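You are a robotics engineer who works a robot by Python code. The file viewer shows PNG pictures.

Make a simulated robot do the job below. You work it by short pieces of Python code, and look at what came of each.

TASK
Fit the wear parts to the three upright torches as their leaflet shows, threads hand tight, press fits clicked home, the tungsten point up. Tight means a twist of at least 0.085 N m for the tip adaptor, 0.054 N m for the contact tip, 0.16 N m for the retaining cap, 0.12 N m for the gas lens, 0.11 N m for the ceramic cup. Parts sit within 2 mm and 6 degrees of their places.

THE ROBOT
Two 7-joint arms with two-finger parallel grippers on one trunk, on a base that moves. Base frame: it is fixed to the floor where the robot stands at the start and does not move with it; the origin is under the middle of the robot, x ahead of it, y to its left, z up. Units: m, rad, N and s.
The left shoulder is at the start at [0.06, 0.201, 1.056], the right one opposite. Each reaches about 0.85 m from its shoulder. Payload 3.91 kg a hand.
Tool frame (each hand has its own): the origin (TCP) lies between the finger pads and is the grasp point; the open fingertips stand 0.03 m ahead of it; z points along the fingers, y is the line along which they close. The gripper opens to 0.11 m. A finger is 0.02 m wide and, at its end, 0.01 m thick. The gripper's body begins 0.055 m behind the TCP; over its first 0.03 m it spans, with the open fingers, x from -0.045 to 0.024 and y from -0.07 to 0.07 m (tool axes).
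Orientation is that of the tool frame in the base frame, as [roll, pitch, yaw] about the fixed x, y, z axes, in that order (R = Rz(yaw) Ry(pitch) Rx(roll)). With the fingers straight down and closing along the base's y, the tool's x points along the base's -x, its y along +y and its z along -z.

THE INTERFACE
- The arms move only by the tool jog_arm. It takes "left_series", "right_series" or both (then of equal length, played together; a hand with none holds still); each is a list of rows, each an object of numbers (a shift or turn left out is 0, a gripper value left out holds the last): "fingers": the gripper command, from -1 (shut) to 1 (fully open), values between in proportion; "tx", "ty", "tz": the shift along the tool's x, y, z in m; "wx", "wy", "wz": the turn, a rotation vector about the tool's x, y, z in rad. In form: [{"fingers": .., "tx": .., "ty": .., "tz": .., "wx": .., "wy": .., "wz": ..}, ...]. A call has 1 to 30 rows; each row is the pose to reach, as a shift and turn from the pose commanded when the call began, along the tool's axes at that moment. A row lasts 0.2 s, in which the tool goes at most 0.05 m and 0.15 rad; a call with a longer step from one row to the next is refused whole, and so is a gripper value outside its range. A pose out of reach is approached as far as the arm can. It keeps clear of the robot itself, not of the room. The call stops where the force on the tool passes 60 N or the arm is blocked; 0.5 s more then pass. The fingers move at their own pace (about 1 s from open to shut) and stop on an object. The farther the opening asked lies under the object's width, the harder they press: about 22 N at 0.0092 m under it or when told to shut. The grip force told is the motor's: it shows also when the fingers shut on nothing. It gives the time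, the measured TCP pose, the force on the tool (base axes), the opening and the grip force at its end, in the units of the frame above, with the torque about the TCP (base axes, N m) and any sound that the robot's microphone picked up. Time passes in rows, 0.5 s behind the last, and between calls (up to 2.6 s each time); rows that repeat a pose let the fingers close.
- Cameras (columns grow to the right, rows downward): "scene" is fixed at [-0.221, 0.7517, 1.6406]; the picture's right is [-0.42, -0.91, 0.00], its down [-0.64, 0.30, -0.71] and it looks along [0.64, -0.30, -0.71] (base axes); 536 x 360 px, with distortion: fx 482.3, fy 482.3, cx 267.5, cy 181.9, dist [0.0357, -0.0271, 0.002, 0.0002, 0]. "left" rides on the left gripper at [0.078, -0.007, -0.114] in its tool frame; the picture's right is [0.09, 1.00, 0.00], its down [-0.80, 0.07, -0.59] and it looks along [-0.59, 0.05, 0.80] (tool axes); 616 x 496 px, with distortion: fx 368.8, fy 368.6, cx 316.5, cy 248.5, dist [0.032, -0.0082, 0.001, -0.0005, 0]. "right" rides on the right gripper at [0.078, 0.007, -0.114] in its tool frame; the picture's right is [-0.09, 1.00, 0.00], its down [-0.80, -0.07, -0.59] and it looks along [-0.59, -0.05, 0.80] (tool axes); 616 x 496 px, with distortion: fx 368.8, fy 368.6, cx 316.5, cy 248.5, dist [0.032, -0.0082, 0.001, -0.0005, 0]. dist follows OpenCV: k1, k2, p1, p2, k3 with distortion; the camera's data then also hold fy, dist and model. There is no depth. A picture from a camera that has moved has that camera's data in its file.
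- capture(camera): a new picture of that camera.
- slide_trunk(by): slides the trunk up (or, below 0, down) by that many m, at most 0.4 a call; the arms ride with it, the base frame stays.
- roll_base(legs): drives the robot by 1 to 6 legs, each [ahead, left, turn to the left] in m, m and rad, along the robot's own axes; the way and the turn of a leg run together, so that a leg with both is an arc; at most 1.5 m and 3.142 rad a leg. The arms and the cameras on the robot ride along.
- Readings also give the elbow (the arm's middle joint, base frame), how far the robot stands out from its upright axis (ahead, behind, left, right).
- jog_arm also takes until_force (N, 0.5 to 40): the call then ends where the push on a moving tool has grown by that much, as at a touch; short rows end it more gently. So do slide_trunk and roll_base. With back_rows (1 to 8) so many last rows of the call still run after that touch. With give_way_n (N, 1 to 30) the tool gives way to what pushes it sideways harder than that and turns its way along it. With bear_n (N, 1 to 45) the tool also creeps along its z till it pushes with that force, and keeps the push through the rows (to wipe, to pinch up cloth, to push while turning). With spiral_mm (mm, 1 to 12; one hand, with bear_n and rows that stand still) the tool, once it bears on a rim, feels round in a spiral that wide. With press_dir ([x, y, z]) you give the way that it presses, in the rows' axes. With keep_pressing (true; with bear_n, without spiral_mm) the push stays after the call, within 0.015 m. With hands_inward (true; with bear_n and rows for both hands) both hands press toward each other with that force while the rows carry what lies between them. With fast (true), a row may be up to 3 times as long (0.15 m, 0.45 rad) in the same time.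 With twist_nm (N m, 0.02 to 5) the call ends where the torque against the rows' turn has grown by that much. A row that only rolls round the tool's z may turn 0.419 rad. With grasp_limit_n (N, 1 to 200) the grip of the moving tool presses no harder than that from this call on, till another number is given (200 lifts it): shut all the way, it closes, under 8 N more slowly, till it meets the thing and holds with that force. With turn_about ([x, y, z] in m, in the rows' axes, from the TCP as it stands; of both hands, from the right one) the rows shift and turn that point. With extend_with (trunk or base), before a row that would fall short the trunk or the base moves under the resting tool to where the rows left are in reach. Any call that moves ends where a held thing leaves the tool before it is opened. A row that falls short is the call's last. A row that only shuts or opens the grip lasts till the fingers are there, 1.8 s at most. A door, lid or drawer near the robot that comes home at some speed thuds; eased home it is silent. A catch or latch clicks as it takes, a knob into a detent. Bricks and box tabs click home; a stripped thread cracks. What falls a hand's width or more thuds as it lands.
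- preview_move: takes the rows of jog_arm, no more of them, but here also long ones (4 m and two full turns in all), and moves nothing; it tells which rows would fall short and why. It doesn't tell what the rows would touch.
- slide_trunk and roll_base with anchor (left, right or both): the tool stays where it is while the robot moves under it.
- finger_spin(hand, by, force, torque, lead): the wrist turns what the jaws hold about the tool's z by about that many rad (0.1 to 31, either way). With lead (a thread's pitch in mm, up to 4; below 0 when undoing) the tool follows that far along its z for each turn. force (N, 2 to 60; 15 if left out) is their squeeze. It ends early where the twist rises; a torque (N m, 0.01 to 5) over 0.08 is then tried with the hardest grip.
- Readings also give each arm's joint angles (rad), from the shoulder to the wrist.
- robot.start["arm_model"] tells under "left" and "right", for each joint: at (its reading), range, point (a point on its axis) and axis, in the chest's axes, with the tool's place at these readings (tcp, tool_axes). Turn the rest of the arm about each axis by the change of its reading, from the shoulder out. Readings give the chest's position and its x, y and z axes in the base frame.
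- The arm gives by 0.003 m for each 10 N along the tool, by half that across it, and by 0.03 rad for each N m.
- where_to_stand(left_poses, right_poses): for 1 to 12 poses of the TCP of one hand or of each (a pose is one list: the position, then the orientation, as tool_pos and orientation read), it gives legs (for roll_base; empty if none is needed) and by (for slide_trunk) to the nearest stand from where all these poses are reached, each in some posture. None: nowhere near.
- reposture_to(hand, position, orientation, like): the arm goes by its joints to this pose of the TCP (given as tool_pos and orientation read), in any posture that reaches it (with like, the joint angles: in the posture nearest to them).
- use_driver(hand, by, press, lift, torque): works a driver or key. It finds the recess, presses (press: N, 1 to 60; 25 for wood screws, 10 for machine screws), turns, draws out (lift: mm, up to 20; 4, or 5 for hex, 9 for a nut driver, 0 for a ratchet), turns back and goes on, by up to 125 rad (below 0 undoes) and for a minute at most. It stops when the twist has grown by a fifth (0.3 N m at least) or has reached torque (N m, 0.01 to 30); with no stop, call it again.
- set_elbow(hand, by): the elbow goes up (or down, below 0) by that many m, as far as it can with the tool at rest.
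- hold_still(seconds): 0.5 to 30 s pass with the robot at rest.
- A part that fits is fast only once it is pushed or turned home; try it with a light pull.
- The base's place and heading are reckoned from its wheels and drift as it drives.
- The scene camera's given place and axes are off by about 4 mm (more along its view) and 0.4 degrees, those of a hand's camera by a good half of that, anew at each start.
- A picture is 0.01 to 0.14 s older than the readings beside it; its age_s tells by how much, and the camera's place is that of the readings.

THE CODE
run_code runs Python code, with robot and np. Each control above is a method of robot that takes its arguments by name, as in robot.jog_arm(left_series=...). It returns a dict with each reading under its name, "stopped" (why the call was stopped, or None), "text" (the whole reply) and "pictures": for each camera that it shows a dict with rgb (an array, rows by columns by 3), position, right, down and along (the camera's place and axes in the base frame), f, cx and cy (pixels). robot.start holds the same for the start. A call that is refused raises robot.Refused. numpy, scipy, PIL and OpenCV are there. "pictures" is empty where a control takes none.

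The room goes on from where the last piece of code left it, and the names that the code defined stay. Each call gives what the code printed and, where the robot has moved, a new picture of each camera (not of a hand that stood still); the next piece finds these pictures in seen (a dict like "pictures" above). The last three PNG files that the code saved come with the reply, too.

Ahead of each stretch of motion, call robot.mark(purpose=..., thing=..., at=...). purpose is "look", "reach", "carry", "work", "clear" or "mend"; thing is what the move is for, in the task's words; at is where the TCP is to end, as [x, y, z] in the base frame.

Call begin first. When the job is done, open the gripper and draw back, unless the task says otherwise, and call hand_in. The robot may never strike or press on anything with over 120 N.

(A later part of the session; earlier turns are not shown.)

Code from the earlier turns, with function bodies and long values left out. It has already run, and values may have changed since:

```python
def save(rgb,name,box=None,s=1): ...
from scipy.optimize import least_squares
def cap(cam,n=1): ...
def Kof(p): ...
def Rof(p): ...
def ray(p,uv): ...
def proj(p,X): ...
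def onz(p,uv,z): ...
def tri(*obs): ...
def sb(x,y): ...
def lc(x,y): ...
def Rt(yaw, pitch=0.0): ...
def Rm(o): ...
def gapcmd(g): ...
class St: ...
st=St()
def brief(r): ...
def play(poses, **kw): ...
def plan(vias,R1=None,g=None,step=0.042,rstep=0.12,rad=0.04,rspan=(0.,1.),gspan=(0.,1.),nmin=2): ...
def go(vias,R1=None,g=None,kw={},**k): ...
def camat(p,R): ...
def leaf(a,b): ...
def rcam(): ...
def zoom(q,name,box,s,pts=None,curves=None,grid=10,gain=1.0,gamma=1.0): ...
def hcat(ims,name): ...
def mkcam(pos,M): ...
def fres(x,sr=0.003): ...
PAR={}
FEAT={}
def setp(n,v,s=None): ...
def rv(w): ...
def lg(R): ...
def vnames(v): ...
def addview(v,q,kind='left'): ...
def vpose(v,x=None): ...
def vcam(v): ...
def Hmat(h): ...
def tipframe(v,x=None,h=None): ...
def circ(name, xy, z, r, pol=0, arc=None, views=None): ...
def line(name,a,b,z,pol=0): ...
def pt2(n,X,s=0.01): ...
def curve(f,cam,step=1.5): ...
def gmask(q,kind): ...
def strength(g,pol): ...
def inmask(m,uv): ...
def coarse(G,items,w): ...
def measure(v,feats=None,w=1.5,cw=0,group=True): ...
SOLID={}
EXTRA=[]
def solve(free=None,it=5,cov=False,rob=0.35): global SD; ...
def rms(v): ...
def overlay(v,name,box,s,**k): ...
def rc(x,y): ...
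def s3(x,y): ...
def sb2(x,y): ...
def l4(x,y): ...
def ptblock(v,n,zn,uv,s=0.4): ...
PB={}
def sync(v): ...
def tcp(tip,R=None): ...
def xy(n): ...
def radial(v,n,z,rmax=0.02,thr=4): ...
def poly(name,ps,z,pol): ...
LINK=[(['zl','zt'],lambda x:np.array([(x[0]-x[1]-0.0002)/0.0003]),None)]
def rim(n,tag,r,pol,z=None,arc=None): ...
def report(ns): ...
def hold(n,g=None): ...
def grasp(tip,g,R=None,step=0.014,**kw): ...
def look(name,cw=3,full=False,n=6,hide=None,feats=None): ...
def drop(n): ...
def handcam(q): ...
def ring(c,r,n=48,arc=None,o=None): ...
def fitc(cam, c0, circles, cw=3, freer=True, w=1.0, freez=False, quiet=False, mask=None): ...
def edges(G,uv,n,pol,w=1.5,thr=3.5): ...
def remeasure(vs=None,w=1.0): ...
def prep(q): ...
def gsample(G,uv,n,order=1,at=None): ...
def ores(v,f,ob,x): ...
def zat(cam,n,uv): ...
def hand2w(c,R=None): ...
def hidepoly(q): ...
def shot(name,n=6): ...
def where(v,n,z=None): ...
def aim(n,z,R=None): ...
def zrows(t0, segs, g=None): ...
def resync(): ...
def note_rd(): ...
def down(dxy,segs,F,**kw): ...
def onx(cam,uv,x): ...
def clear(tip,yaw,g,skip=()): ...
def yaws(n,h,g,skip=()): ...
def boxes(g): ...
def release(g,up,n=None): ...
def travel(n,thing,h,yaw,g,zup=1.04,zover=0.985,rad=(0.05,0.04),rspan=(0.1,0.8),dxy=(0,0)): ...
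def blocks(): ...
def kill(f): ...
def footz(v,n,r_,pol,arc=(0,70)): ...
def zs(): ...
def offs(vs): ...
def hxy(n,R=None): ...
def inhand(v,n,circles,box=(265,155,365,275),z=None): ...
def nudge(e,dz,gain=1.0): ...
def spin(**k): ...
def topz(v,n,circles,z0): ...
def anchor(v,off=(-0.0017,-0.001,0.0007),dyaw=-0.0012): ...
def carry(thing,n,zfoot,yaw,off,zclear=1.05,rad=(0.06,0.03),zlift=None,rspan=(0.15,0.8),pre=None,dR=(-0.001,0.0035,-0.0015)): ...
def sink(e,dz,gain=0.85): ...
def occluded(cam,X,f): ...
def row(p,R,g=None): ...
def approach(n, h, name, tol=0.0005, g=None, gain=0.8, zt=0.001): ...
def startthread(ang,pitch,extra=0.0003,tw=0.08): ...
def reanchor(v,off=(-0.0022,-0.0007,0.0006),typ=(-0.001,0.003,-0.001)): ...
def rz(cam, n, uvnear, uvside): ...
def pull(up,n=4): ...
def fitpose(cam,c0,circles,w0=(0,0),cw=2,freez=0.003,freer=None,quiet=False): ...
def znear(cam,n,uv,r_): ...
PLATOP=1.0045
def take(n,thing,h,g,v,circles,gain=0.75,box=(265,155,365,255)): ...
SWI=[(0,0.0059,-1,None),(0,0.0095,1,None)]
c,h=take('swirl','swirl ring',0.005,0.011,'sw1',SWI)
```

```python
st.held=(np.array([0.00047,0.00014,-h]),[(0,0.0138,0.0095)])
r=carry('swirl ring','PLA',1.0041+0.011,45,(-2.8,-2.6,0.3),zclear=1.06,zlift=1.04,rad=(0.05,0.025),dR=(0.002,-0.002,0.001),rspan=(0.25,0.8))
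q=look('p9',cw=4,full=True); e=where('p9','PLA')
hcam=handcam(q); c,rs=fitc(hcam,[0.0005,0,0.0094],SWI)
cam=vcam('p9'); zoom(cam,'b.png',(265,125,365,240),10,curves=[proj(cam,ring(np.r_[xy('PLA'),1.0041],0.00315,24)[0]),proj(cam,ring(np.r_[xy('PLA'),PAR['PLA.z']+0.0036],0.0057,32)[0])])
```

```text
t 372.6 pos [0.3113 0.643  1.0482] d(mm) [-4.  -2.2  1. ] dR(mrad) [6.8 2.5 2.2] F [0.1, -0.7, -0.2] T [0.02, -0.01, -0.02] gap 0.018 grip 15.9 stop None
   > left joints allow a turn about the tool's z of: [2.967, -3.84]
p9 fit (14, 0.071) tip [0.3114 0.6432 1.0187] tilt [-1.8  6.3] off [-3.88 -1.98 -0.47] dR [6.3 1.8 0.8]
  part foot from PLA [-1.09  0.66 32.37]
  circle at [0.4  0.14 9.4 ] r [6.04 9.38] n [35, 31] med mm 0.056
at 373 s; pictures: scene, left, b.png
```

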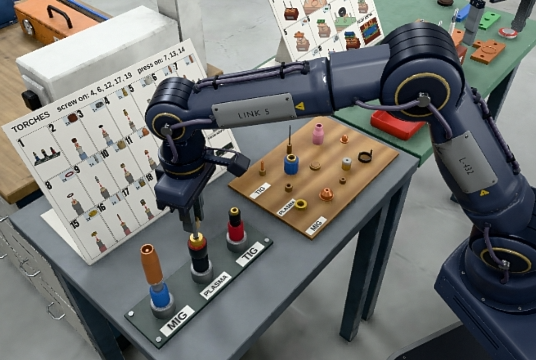

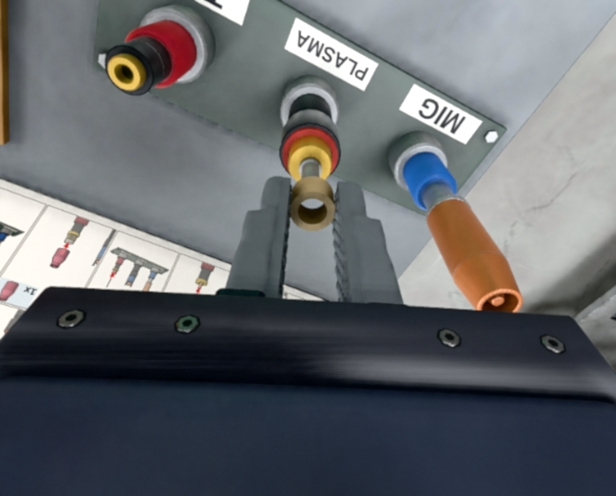

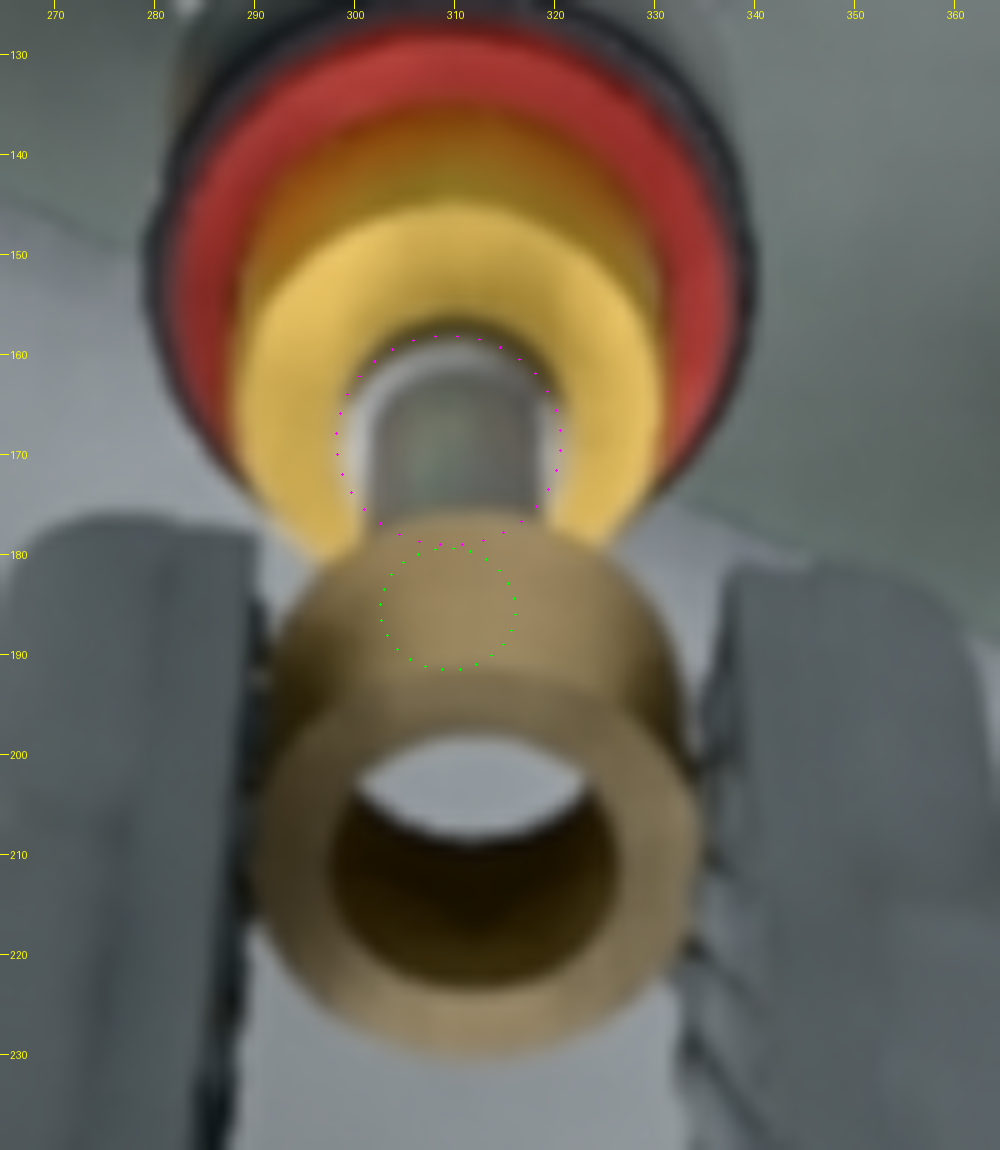

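```python
r=down(-e[:2]*[0.7,1.1],[(0.004,.004),(0.004,.004),(0.004,.002),(0.0143,.004)],3.0)
q=look('p10',cw=3); e=where('p10','PLA')
zoom(vcam('p10'),'b.png',(265,135,365,245),8)
```

```text
t 374.6 pos [0.312  0.6421 1.023 ] d(mm) [-4.1 -2.4  2.1] dR(mrad) [ 3.1 -4.   1.2] F [0.2, 0.5, -1.1] T [0.04, -0.03, -0.01] gap 0.018 grip 16.1 stop None
   > left joints allow a turn about the tool's z of: [2.967, -3.84]
p10 fit (13, 0.066) tip [0.313  0.6421 0.9935] tilt [5.2 1.4] off [-3.04 -2.33  0.66] dR [ 1.4 -5.2  1. ]
  part foot from PLA [ 0.55 -0.44  7.19]
at 375 s; pictures: scene, left, b.png
```

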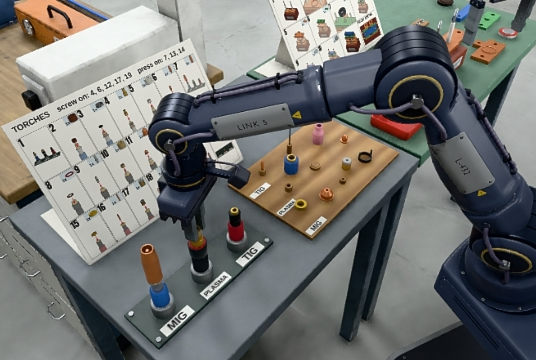

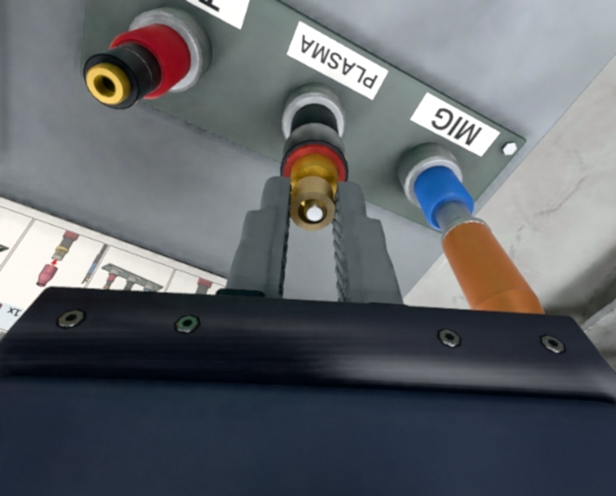

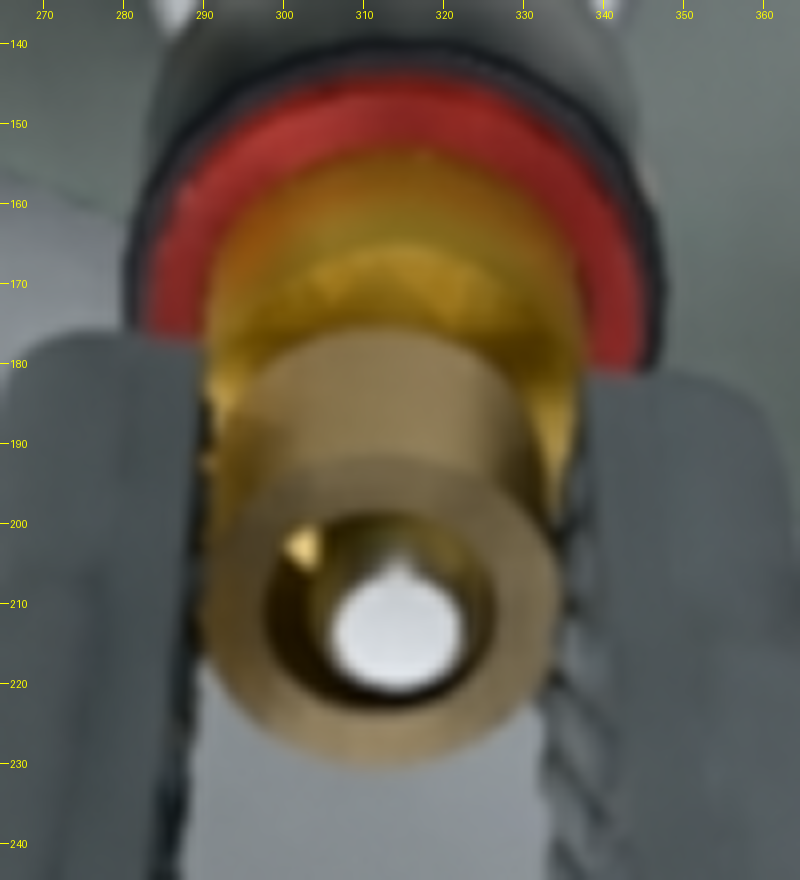

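```python
r=down([-0.00055,0.0004],[(0.0006,.001),(0.010,.001)],4.0)
q=look('p11',cw=3); e=where('p11','PLA')
zoom(vcam('p11'),'b.png',(265,135,365,245),8)
```

```text
t 377.2 pos [0.3119 0.643  1.0145] d(mm) [-4.2 -1.5 -6.4] dR(mrad) [ 3.1 -4.   1.2] F [-0.2, 0.4, 0.4] T [-0.01, -0.04, -0.02] gap 0.018 grip 16.2 stop stopped in row 10 (left hand): the force on the tool changed by as much as was asked; the commanded pose now lies on the row's line, as far along as the tool got
   > left joints allow a turn about the tool's z of: [2.967, -3.84]
   > stopped in row 10 (left hand): the force on the tool changed by as much as was asked; the commanded pose now lies on the row's line, as far along as the tool got
p11 fit (13, 0.067) tip [0.3123 0.6427 0.9867] tilt [5.1 2.2] off [-3.21 -2.23  2.32] dR [ 2.2 -5.1  0.7]
  part foot from PLA [-0.17  0.07  0.35]
at 377 s; pictures: scene, left, b.png
```

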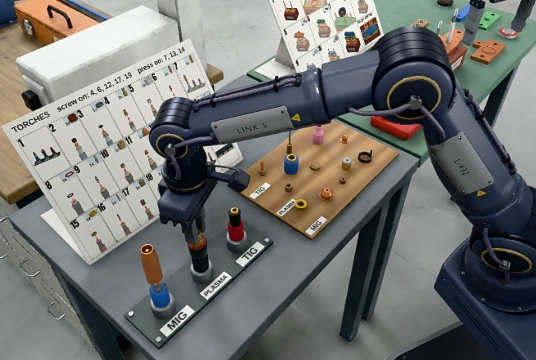

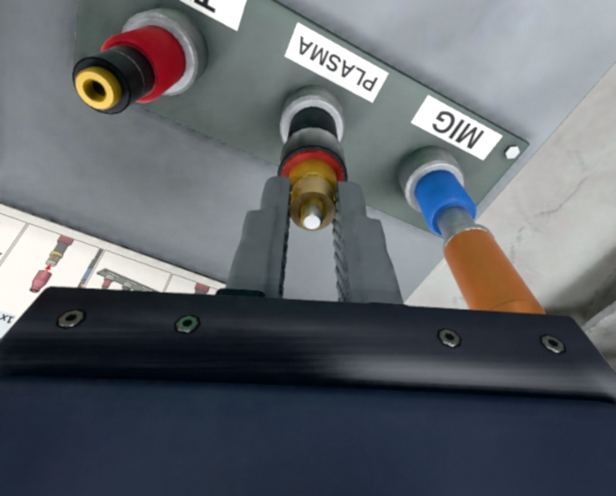

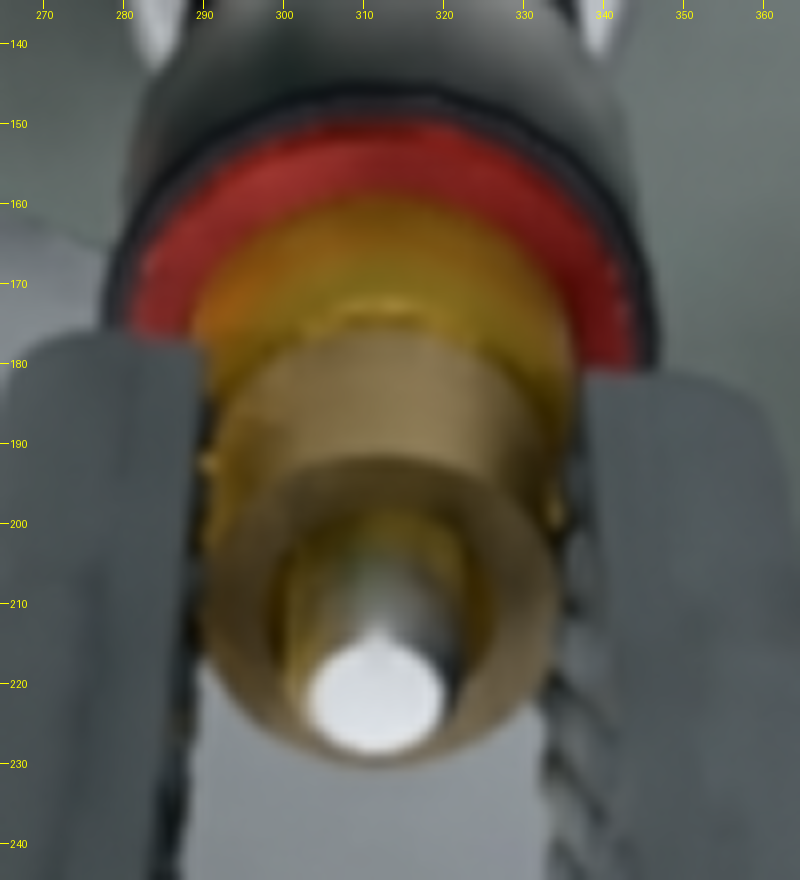

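```python
FEAT['PLA_o']['on']=False
release(0.03,0.05,'swirl ring')
st.off=np.array([-0.0025,-0.002,0.0018])
r=travel('pnoz','plasma nozzle',0.028,45,0.03,zup=1.05,zover=1.01,rad=(0.03,0.04))
q=look('pn1',cw=5,full=True); report(['pnoz','guide']); print(tipframe('pn1')[0][:2]-xy('pnoz'))
overlay('pn1','a.png',(0,0,616,300),2.6); overlay('pn1','b.png',(270,135,360,225),12)
```

```text
t 377.9 pos [0.3127 0.6431 1.0149] d(mm) [-2.8 -1.8  2.5] dR(mrad) [ 1.7 -2.5  1.2] F [0.0, -0.1, 0.0] T [-0.04, -0.03, 0.04] gap 0.0301 grip 0.1 stop None
   > left joints allow a turn about the tool's z of: [2.967, -3.84]
t 382.1 pos [0.5373 0.1913 0.9245] d(mm) [-3.5 -3.1  1.7] dR(mrad) [ 3.1 -4.   1.2] F [-0.1, 0.6, -0.2] T [-0.01, 0.02, -0.03] gap 0.0301 grip 0.1 stop None
   > left joints allow a turn about the tool's z of: [4.538, -2.618]
pn1 fit (4, 0.094) tip [0.5378 0.1904 0.8963] tilt [4.9 1.2] off [-3.02 -3.94  1.58] dR [ 1.2 -4.9  0.8]
pnoz [0.5385 0.1923] h 17.72 {'ro': np.float64(3.27)} {}
guide [0.4601 0.1845] h 9.1 {} {}
[-0.0007 -0.0019]
at 382 s; pictures: scene, left, a.png, b.png
```

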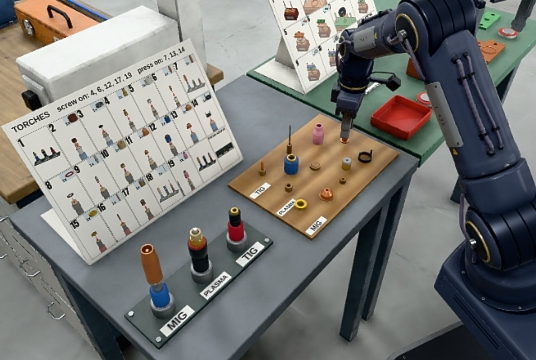

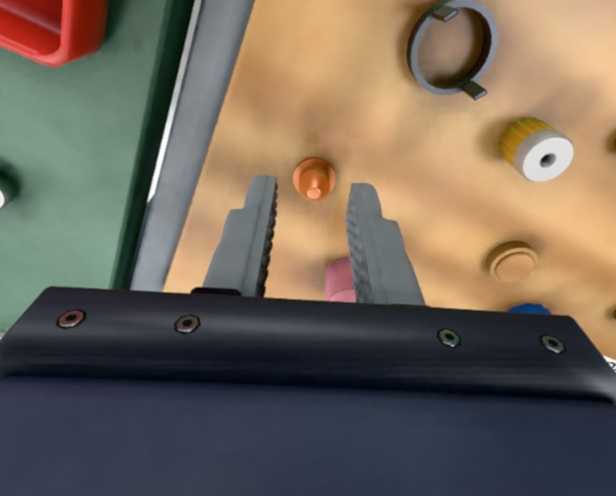

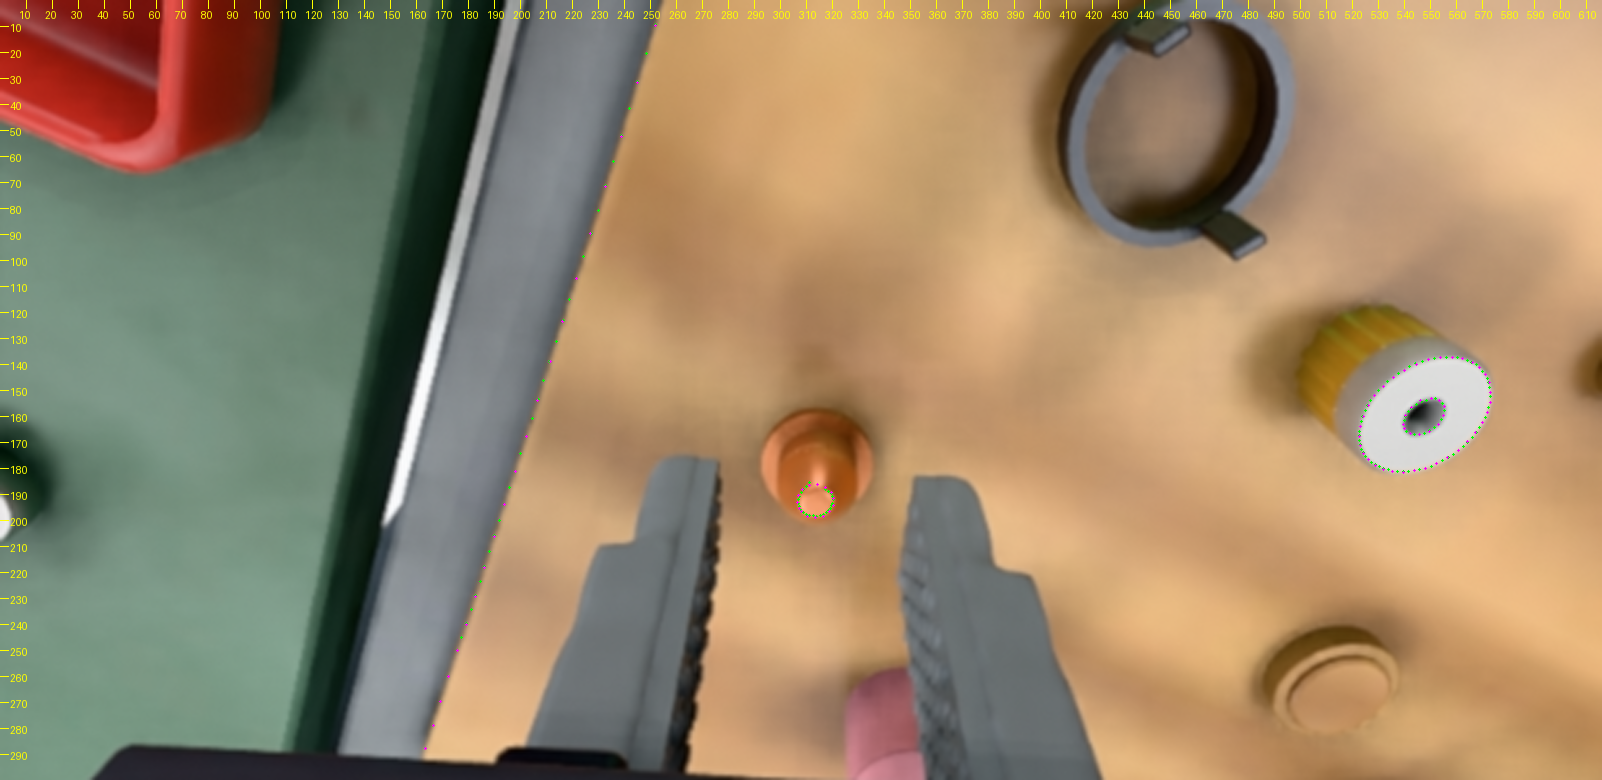

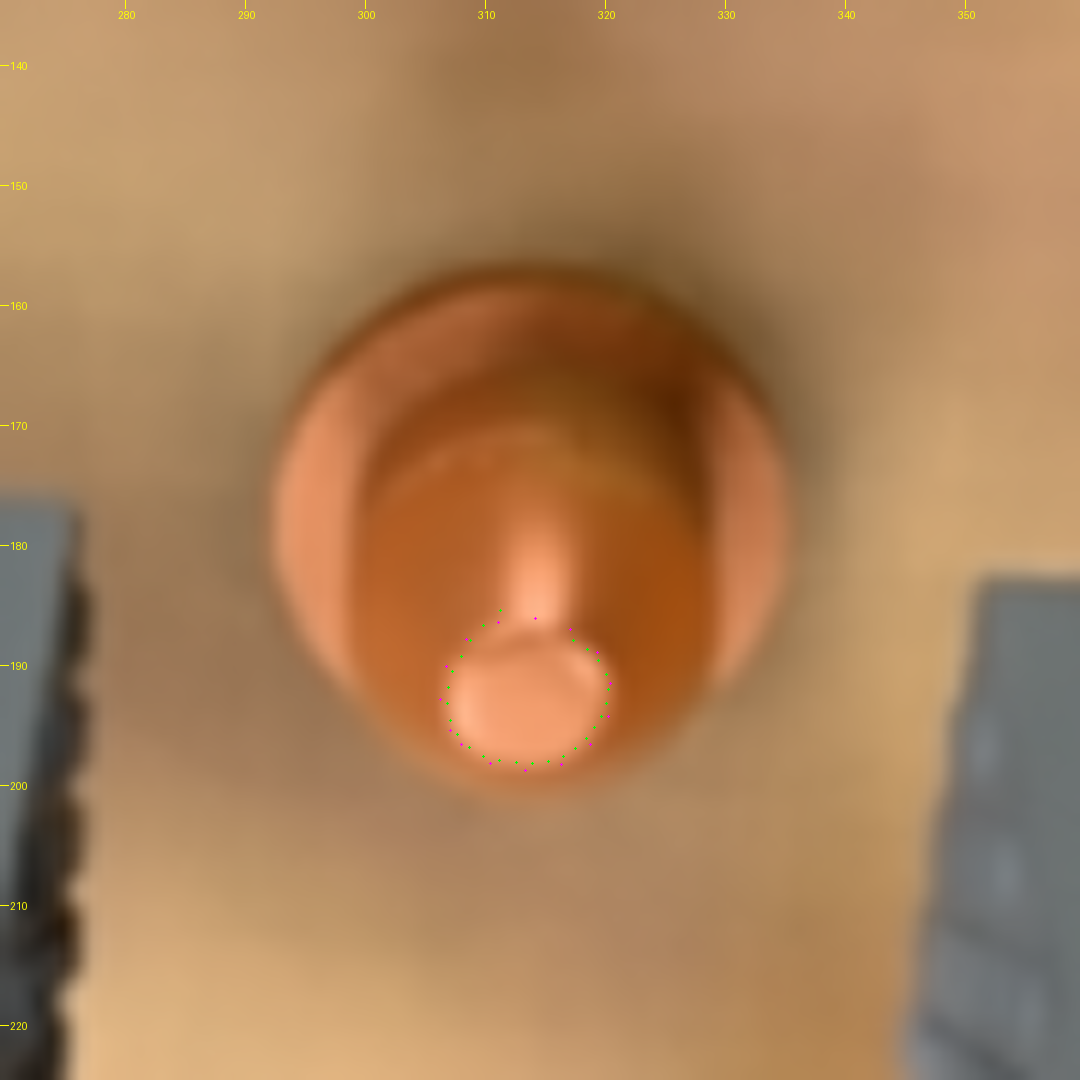

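```python
cam=vcam('pn1'); print(rz(cam,'pnoz',(313.5,158),(335.3,178)),rz(cam,'pnoz',(313.5,156.3),(335.3,178)),rz(cam,'pnoz',(313.5,170.5),(329.2,184)))
for v,uv in dict(tp1=(113.5,178),nz1=(156,42),nz2=(108,57),pn1=(453.5,49)).items(): PB[('guide',v)]=ptblock(v,'guide','guide.z',uv,2.0)
EXTRA[:]=list(PB.values())+LINK; solve(it=2); report(['guide']); print(radial('nz1','guide',PAR['guide.z'],0.022),radial('pn1','guide',PAR['guide.z'],0.022))
rim('guide','i',15.0,0); rim('guide','o',17.5,0)
for f in ('guide_i','guide_o'): FEAT[f]['views']=lambda v:v not in('S0','L0','R0')
setp('pnoz.zf',zs()+0.0022,0.0005); rim('pnoz','f',10.5,0,z='pnoz.zf',arc='near'); FEAT['pnoz_f']['views']=lambda v:v not in('S0','L0','R0')
for rep in range(2):
    for v in ('tp1','tp2','tp3','nz1','nz2','pn1'): measure(v,['guide_i','guide_o'],cw=2 if rep==0 else 0,w=1.3)
    for v in ('or1','or2','nz2','pn1'): measure(v,['pnoz_f'],w=1.0)
    solve(it=2)
report(['guide','pnoz']); p,R=sync('pn1'); print(p-[*xy('pnoz'),zs()],rms('pn1'))
hcat([overlay('pn1',None,(395,0,510,105),6),overlay('nz1',None,(100,0,205,90),6)],'a.png')
st.off[:2]+=0.3*(p[:2]-hxy('pnoz'))*-1
e=approach('pnoz',0.004,'pn2')
overlay('pn2','b.png',(270,150,360,240),10)
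```

```text
(np.float64(10.675484294845953), np.float64(2.7194262160825655)) (np.float64(10.675484294845953), np.float64(0.6892773030444665)) (np.float64(7.521414622489189), np.float64(9.702778776889298))
guide [0.4601 0.184 ] h 8.5 {} {}
[(np.float64(13.9), 4.7), (np.float64(16.4), 6.8), (np.float64(17.3), 11.4), (np.float64(17.5), 12.5)] [(np.float64(7.6), -4.2), (np.float64(13.7), 8.9), (np.float64(14.2), 4.8)]
guide [0.4599 0.1838] h 8.7 {'ri': np.float64(14.92), 'ro': np.float64(17.12)} {}
pnoz [0.5385 0.1924] h 17.88 {'ro': np.float64(3.26), 'rf': np.float64(10.27)} {'zf': np.float64(3.01)}
[-0.0006 -0.0018  0.0268] (7, 0.142)
t 383.1 pos [0.5378 0.1929 0.9025] d(mm) [-3.6 -2.6  2.6] dR(mrad) [ 3.1 -4.   1.2] F [0.3, 0.5, -0.7] T [-0.02, 0.01, 0.0] gap 0.0301 grip 0.0 stop None
   > left joints allow a turn about the tool's z of: [4.538, -2.618]
pn2 fit (7, 0.15) tip [0.5388 0.193  0.8739] tilt [5.9 1.8] off [-2.56 -2.57  1.93] dR [ 1.8 -5.9  0.4]
  off by [0.18 0.73 0.59]
at 383 s; pictures: scene, left, a.png, b.png
```

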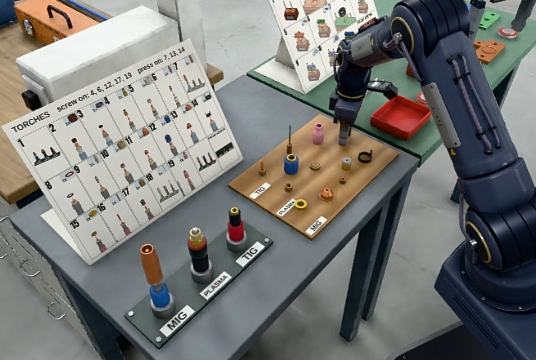

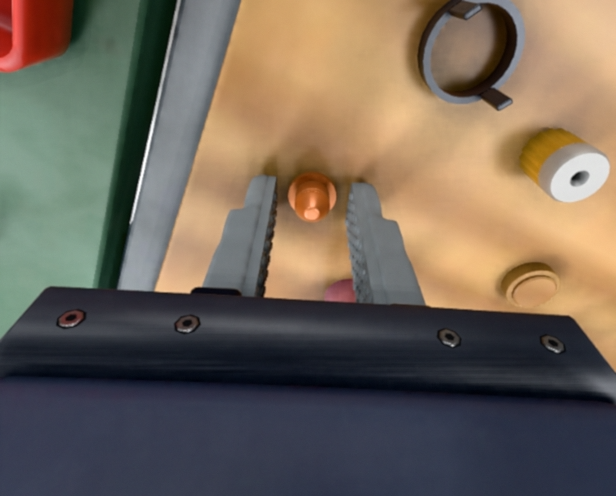

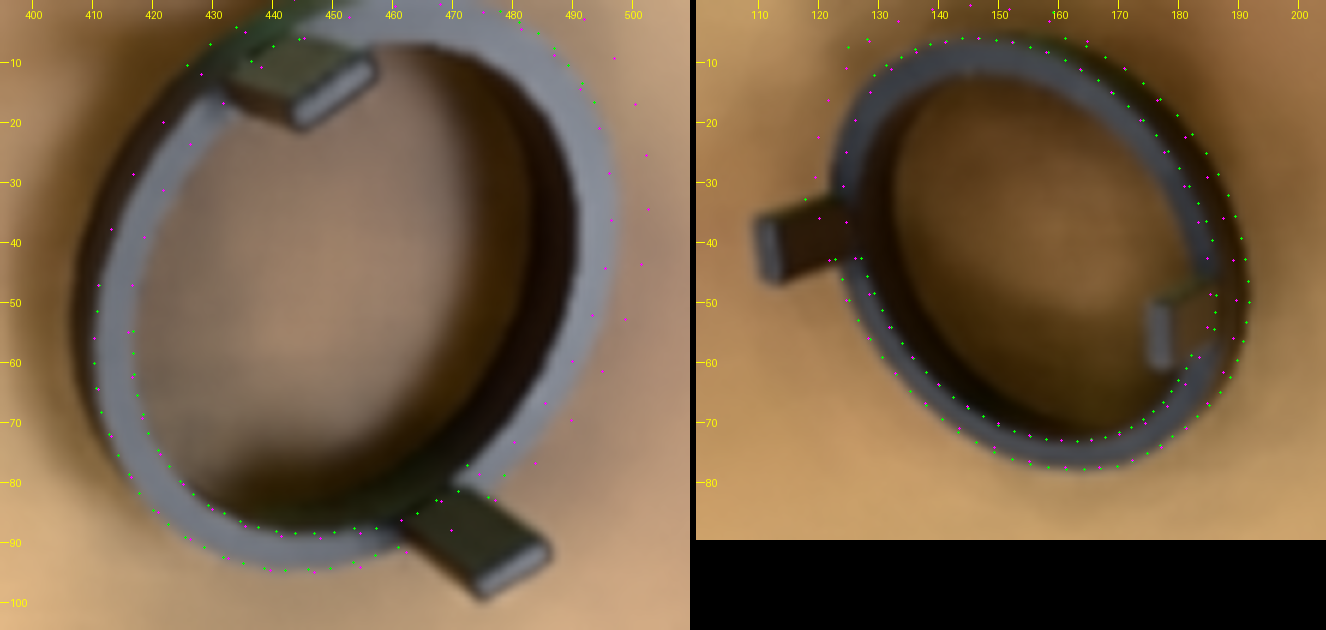

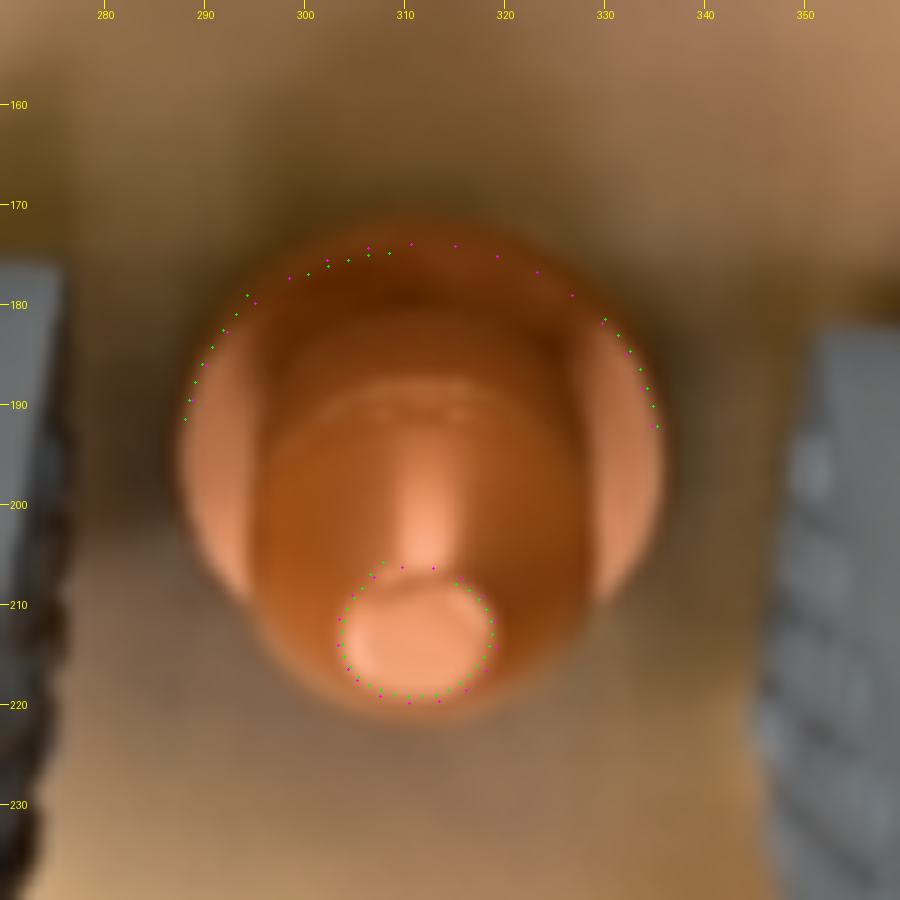

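```python
kill('guide_i'); kill('guide_o'); solve(it=2)
gp={'pn1':[('i',(416.6,57)),('i',(491,40)),('i',(443,88.6)),('i',(460,7)),('o',(410,57)),('o',(497.6,38)),('o',(443,94.6))],'nz1':[('i',(126.5,28)),('i',(147,12)),('i',(162,73)),('o',(122,28)),('o',(147,6.8)),('o',(163,77.7))]}
def gres(x):
    return [np.linalg.norm(onz(vcam(v),uv,x[2])[:2]-x[:2])-(x[3] if k=='i' else x[4]) for v,L_ in gp.items() for k,uv in L_]
s=least_squares(gres,[*xy('guide'),PAR['guide.z'],0.014,0.016],x_scale=1e-3); print(s.x,s.x[2]-zs(),s.fun*1e3)
pt2('guide',s.x[:2],0.002); setp('guide.z',s.x[2]); setp('guide.ri',s.x[3],0.0003); setp('guide.ro',s.x[4],0.0003); FEAT['guide_i']['on']=FEAT['guide_o']['on']=True
for k in [k for k in PB if k[0]=='guide']: del PB[k]
EXTRA[:]=list(PB.values())+LINK
for rep in range(2):
    for v in ('tp1','tp2','tp3','nz1','nz2','pn1','pn2'): measure(v,['guide_i','guide_o'],w=0.9)
    solve(it=2)
report(['guide','pnoz']); p,R=sync('pn2'); print(p-[*hxy('pnoz'),zs()],rms('pn2'),rms('pn1'))
hcat([overlay('pn1',None,(395,0,510,105),6),overlay('nz1',None,(100,0,205,90),6)],'b.png')
print([footz(v,'pnoz',0.0104,0,(0,50)) for v in ('pn1','pn2','or1','or2')])
```

```text
[0.4609 0.1837 0.878  0.0138 0.016 ] 0.008755956425912204 [ 0.0436  0.078   0.052  -0.049   0.3001  0.1753  0.063   0.1727 -0.0636 -0.2335 -0.136  -0.2117 -0.1908]
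guide [0.4609 0.1837] h 9.28 {'ri': np.float64(13.72), 'ro': np.float64(16.08)} {}
pnoz [0.5384 0.1923] h 17.78 {'ro': np.float64(3.23), 'rf': np.float64(10.41)} {'zf': np.float64(3.09)}
[0.0001 0.0007 0.0047] (7, 0.112) (7, 0.11)
[(np.float64(0.3), 12.3), (np.float64(0.5), 3.6), (np.float64(-0.7), 14.5), (np.float64(-0.3), 14.8)]
at 383 s; pictures: b.png
```

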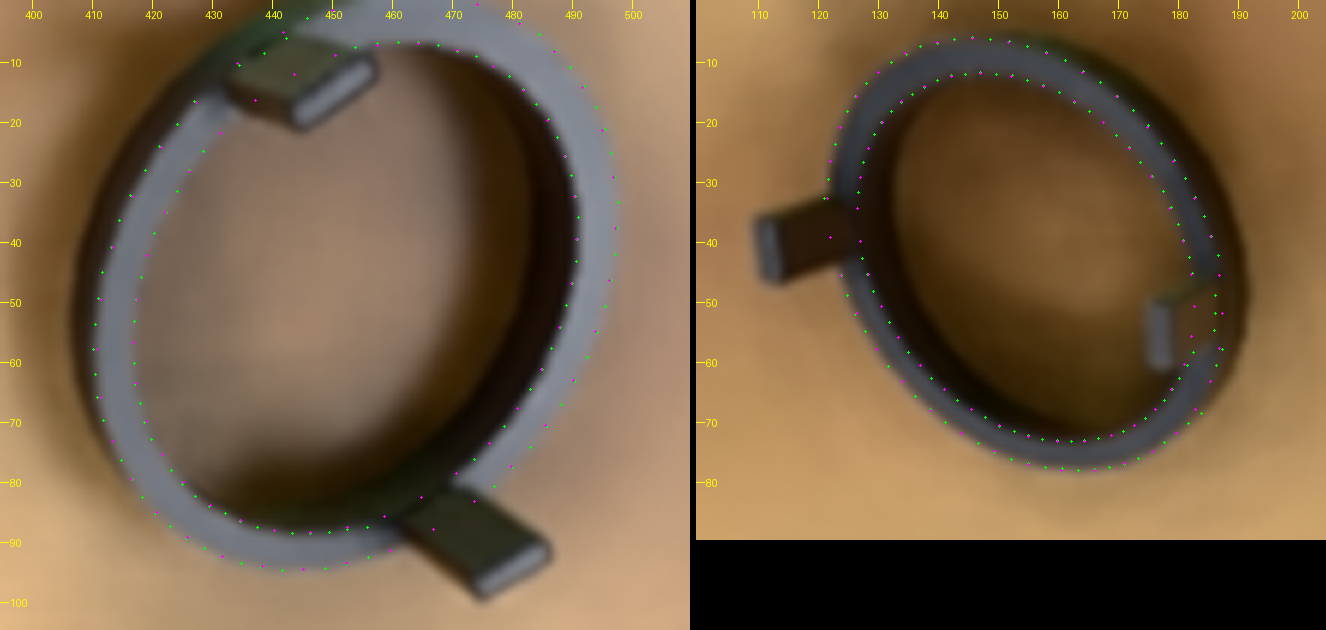

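```python
t=st.p+[0,-0.0004,-0.0006]; r=play([(t,st.R,None),(t,st.R,0.007)])
drop('pnoz'); q=look('pn3',cw=3); p,R=tipframe('pn3'); h=p[2]-zs(); print('tip over tray',h)
PNZ=[(0,0.0032,1,(50,180)),(-0.0168,0.0104,0,(0,40))]
fitc(vcam('pn2'),[*xy('pnoz'),PAR['pnoz.z']],PNZ)
c=inhand('pn3','pnoz',PNZ,box=(270,150,360,240))
```

```text
t 384.6 pos [0.5382 0.1931 0.9021] d(mm) [-3.2 -2.   2.8] dR(mrad) [ 2.5 -1.7  1.2] F [-0.3, 1.1, -0.4] T [-0.02, 0.03, -0.01] gap 0.0141 grip 17.9 stop None
   > left joints allow a turn about the tool's z of: [4.538, -2.618]
pn3 fit (5, 0.102) tip [0.5391 0.193  0.8734] tilt [3.3 1.9] off [-2.29 -2.13  2.08] dR [ 1.9 -3.3 -0.4]
tip over tray 0.004185520289524125
  circle at [538.42 192.2  886.32] r [ 3.05 10.51] n [17, 16] med mm 0.058
  expected [-0.9  -0.07 12.9 ]
  circle at [ 0.01 -0.08 12.9 ] r [ 2.97 10.6 ] n [16, 16] med mm 0.045
at 385 s; pictures: scene, left, a.png
```

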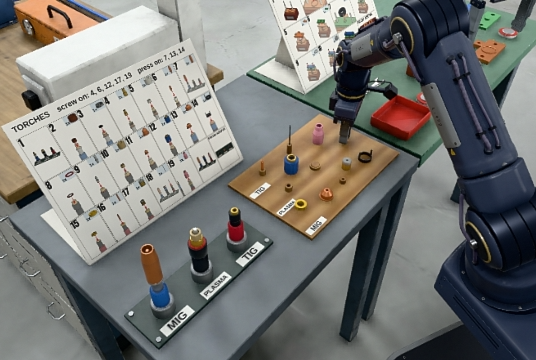

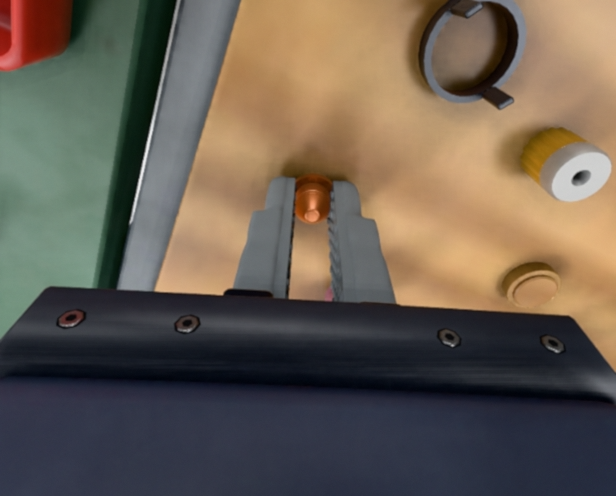

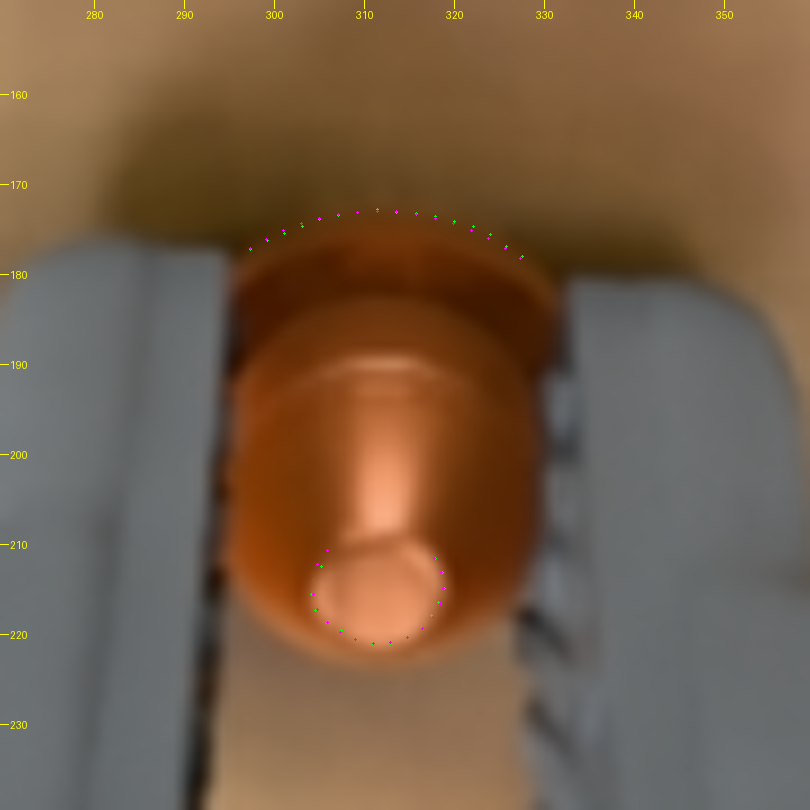

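```python
st.held=(np.array([-0.0004,0.0,-0.0034]),[(0,0.003,0.0106),(0.003,0.017,0.0075)])
r=carry('plasma nozzle','PLA',1.0041+0.005,22,(-3.2,-2.1,2.0),zclear=1.05,zlift=1.02,rad=(0.05,0.025),dR=(0.003,-0.002,0.001))
q=look('p12',cw=4,full=True); e=where('p12','PLA')
hcam=handcam(q); c,rs=fitc(hcam,[-0.0004,0,0.0137],PNZ)
cam=vcam('p12'); zoom(cam,'b.png',(265,125,365,240),9,curves=[proj(cam,ring(np.r_[xy('PLA'),PAR['PLA.z']+0.0138],0.0095,40)[0]),hcam['dbg'][0]])
```

```text
t 389.2 pos [0.3137 0.6435 1.041 ] d(mm) [-2.6 -1.7  2.5] dR(mrad) [ 4.1 -5.9  0.6] F [-0.2, 0.0, 0.2] T [0.03, -0.01, 0.04] gap 0.0141 grip 18.5 stop None
   > left joints allow a turn about the tool's z of: [2.443, -4.189]
p12 fit (21, 0.081) tip [0.3139 0.6437 1.0124] tilt [4.5 4.7] off [-2.41 -1.56  1.87] dR [ 4.7 -4.5  1.2]
  part foot from PLA [ 0.82  0.54 27.05]
  circle at [-0.38 -0.17 13.7 ] r [ 2.94 10.71] n [17, 13] med mm 0.091
at 389 s; pictures: scene, left, b.png
```

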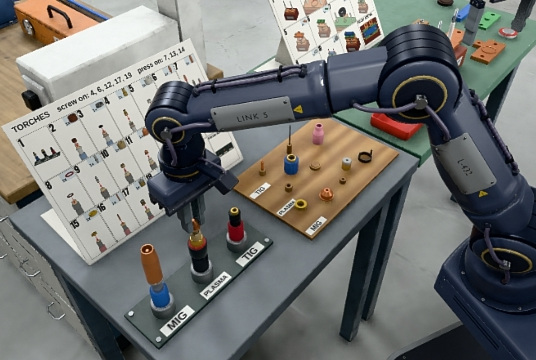

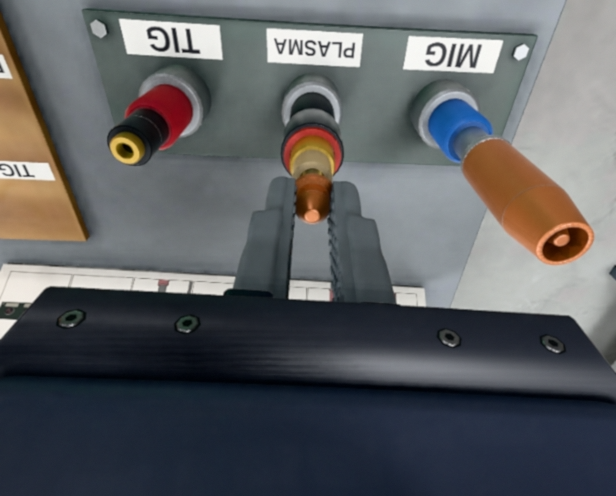

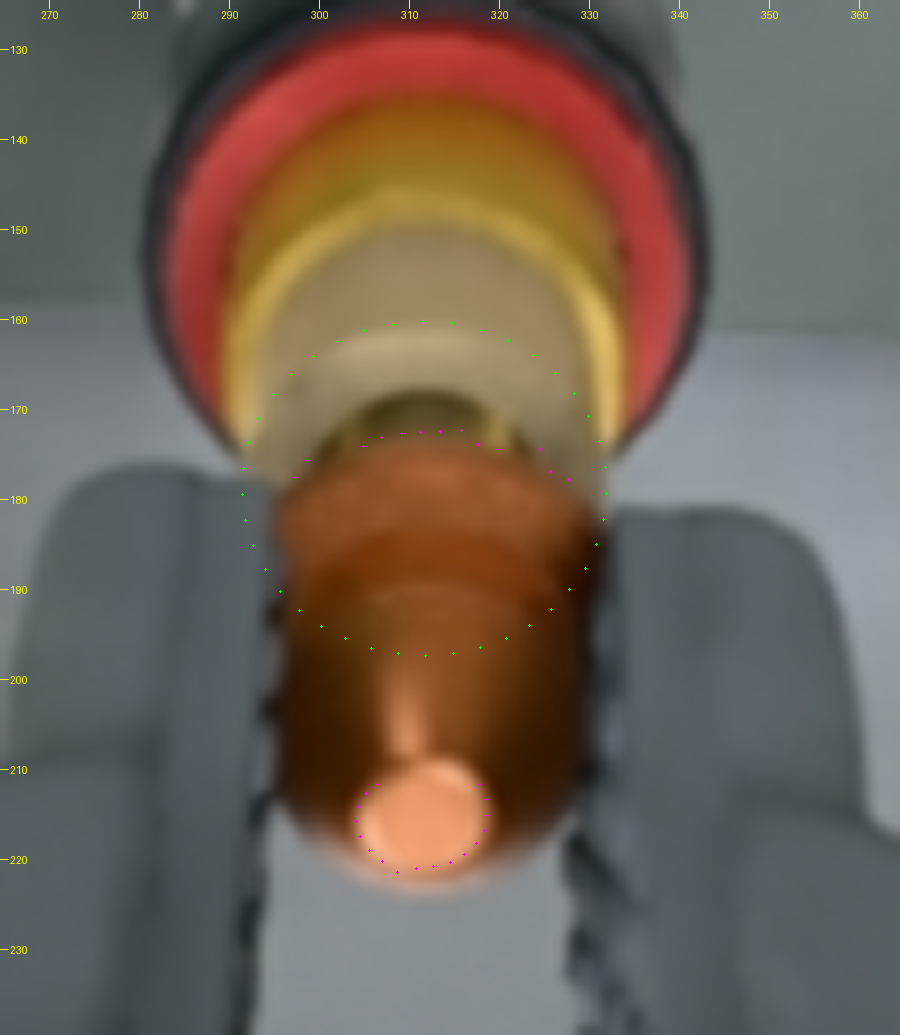

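```python
r=down([-0.0008,-0.0007],[(0.002,.002),(0.002,.002),(0.007,.0015),(0.005,.001)],3.5)
q=look('p13',cw=3); e=where('p13','PLA')
hcam=handcam(q); c,rs=fitc(hcam,[-0.0004,0,0.0137],PNZ)
zoom(vcam('p13'),'b.png',(265,125,365,240),8)
```

```text
t 392.2 pos [0.3125 0.6428 1.0287] d(mm) [-3.8 -2.4 -9.8] dR(mrad) [ 4.1 -5.9  0.6] F [0.8, -0.6, 0.9] T [0.01, 0.0, 0.01] gap 0.0141 grip 17.5 stop stopped in row 12 (left hand): the force on the tool changed by as much as was asked; the commanded pose now lies on the row's line, as far along as the tool got
   > left joints allow a turn about the tool's z of: [2.443, -4.189]
   > stopped in row 12 (left hand): the force on the tool changed by as much as was asked; the commanded pose now lies on the row's line, as far along as the tool got
p13 fit (20, 0.081) tip [0.3125 0.6426 1.0001] tilt [5.  4.8] off [-3.03 -1.96  1.91] dR [ 4.8 -5.   1.3]
  part foot from PLA [-0.6  -0.56 14.79]
  circle at [-0.28 -0.04 13.7 ] r [ 2.89 10.58] n [17, 16] med mm 0.051
at 392 s; pictures: scene, left, b.png
```

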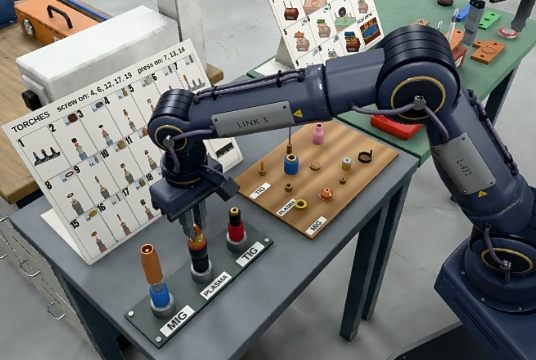

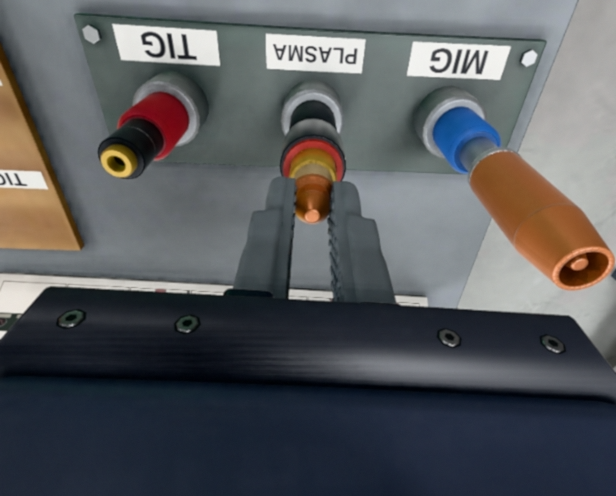

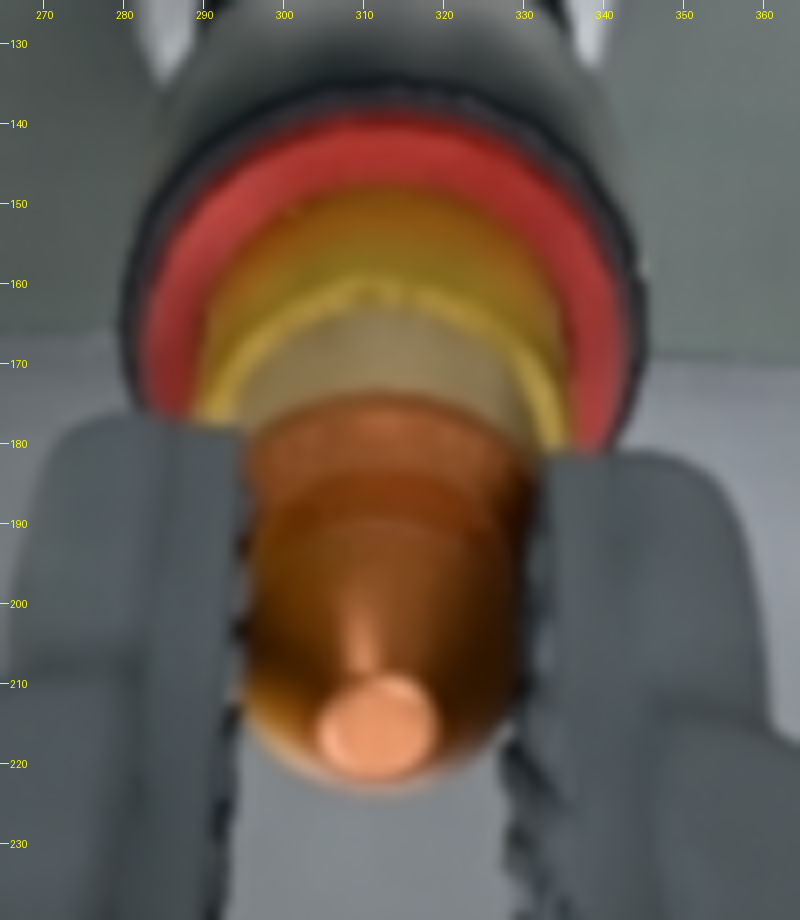

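```python
PLATOP=1.0135
release(0.028,0.05,'plasma nozzle')
st.off=np.array([-0.0026,-0.0026,0.0015])
print(clear([*xy('cap'),zs()+0.012],-12,0.05,('cap',)))
r=travel('cap','retaining cap',0.048,-12,0.05,zup=1.055,zover=1.02,rad=(0.03,0.05))
q=look('cp1',cw=5,full=True); report(['cap']); print(tipframe('cp1')[0][:2]-xy('cap'))
overlay('cp1','a.png',(0,0,616,300),2.6); overlay('cp1','b.png',(255,110,375,240),9)
```

```text
t 393.0 pos [0.3126 0.6435 1.0286] d(mm) [-2.9 -1.   2.4] dR(mrad) [ 3.7 -5.   1.6] F [0.3, -0.3, 1.0] T [0.0, -0.01, 0.02] gap 0.0285 grip 0.0 stop None
   > left joints allow a turn about the tool's z of: [2.443, -4.189]
(15.9, 'tung')
t 396.3 pos [0.5006 0.3597 0.9452] d(mm) [-1.9 -3.2  2.2] dR(mrad) [-0.5 -5.  -2.2] F [-0.4, -0.3, -0.7] T [0.02, -0.02, -0.01] gap 0.05 grip 0.1 stop None
   > left joints allow a turn about the tool's z of: [2.967, -4.014]
cp1 fit (12, 0.057) tip [0.4997 0.3591 0.9171] tilt [ 5.8 -1.7] off [-2.73 -3.82  2.11] dR [-1.7 -5.8 -1.9]
cap [0.4999 0.3603] h 40.53 {'ri': np.float64(7.82), 'ro': np.float64(10.29)} {}
[-0.0002 -0.0012]
at 396 s; pictures: scene, left, a.png, b.png
```

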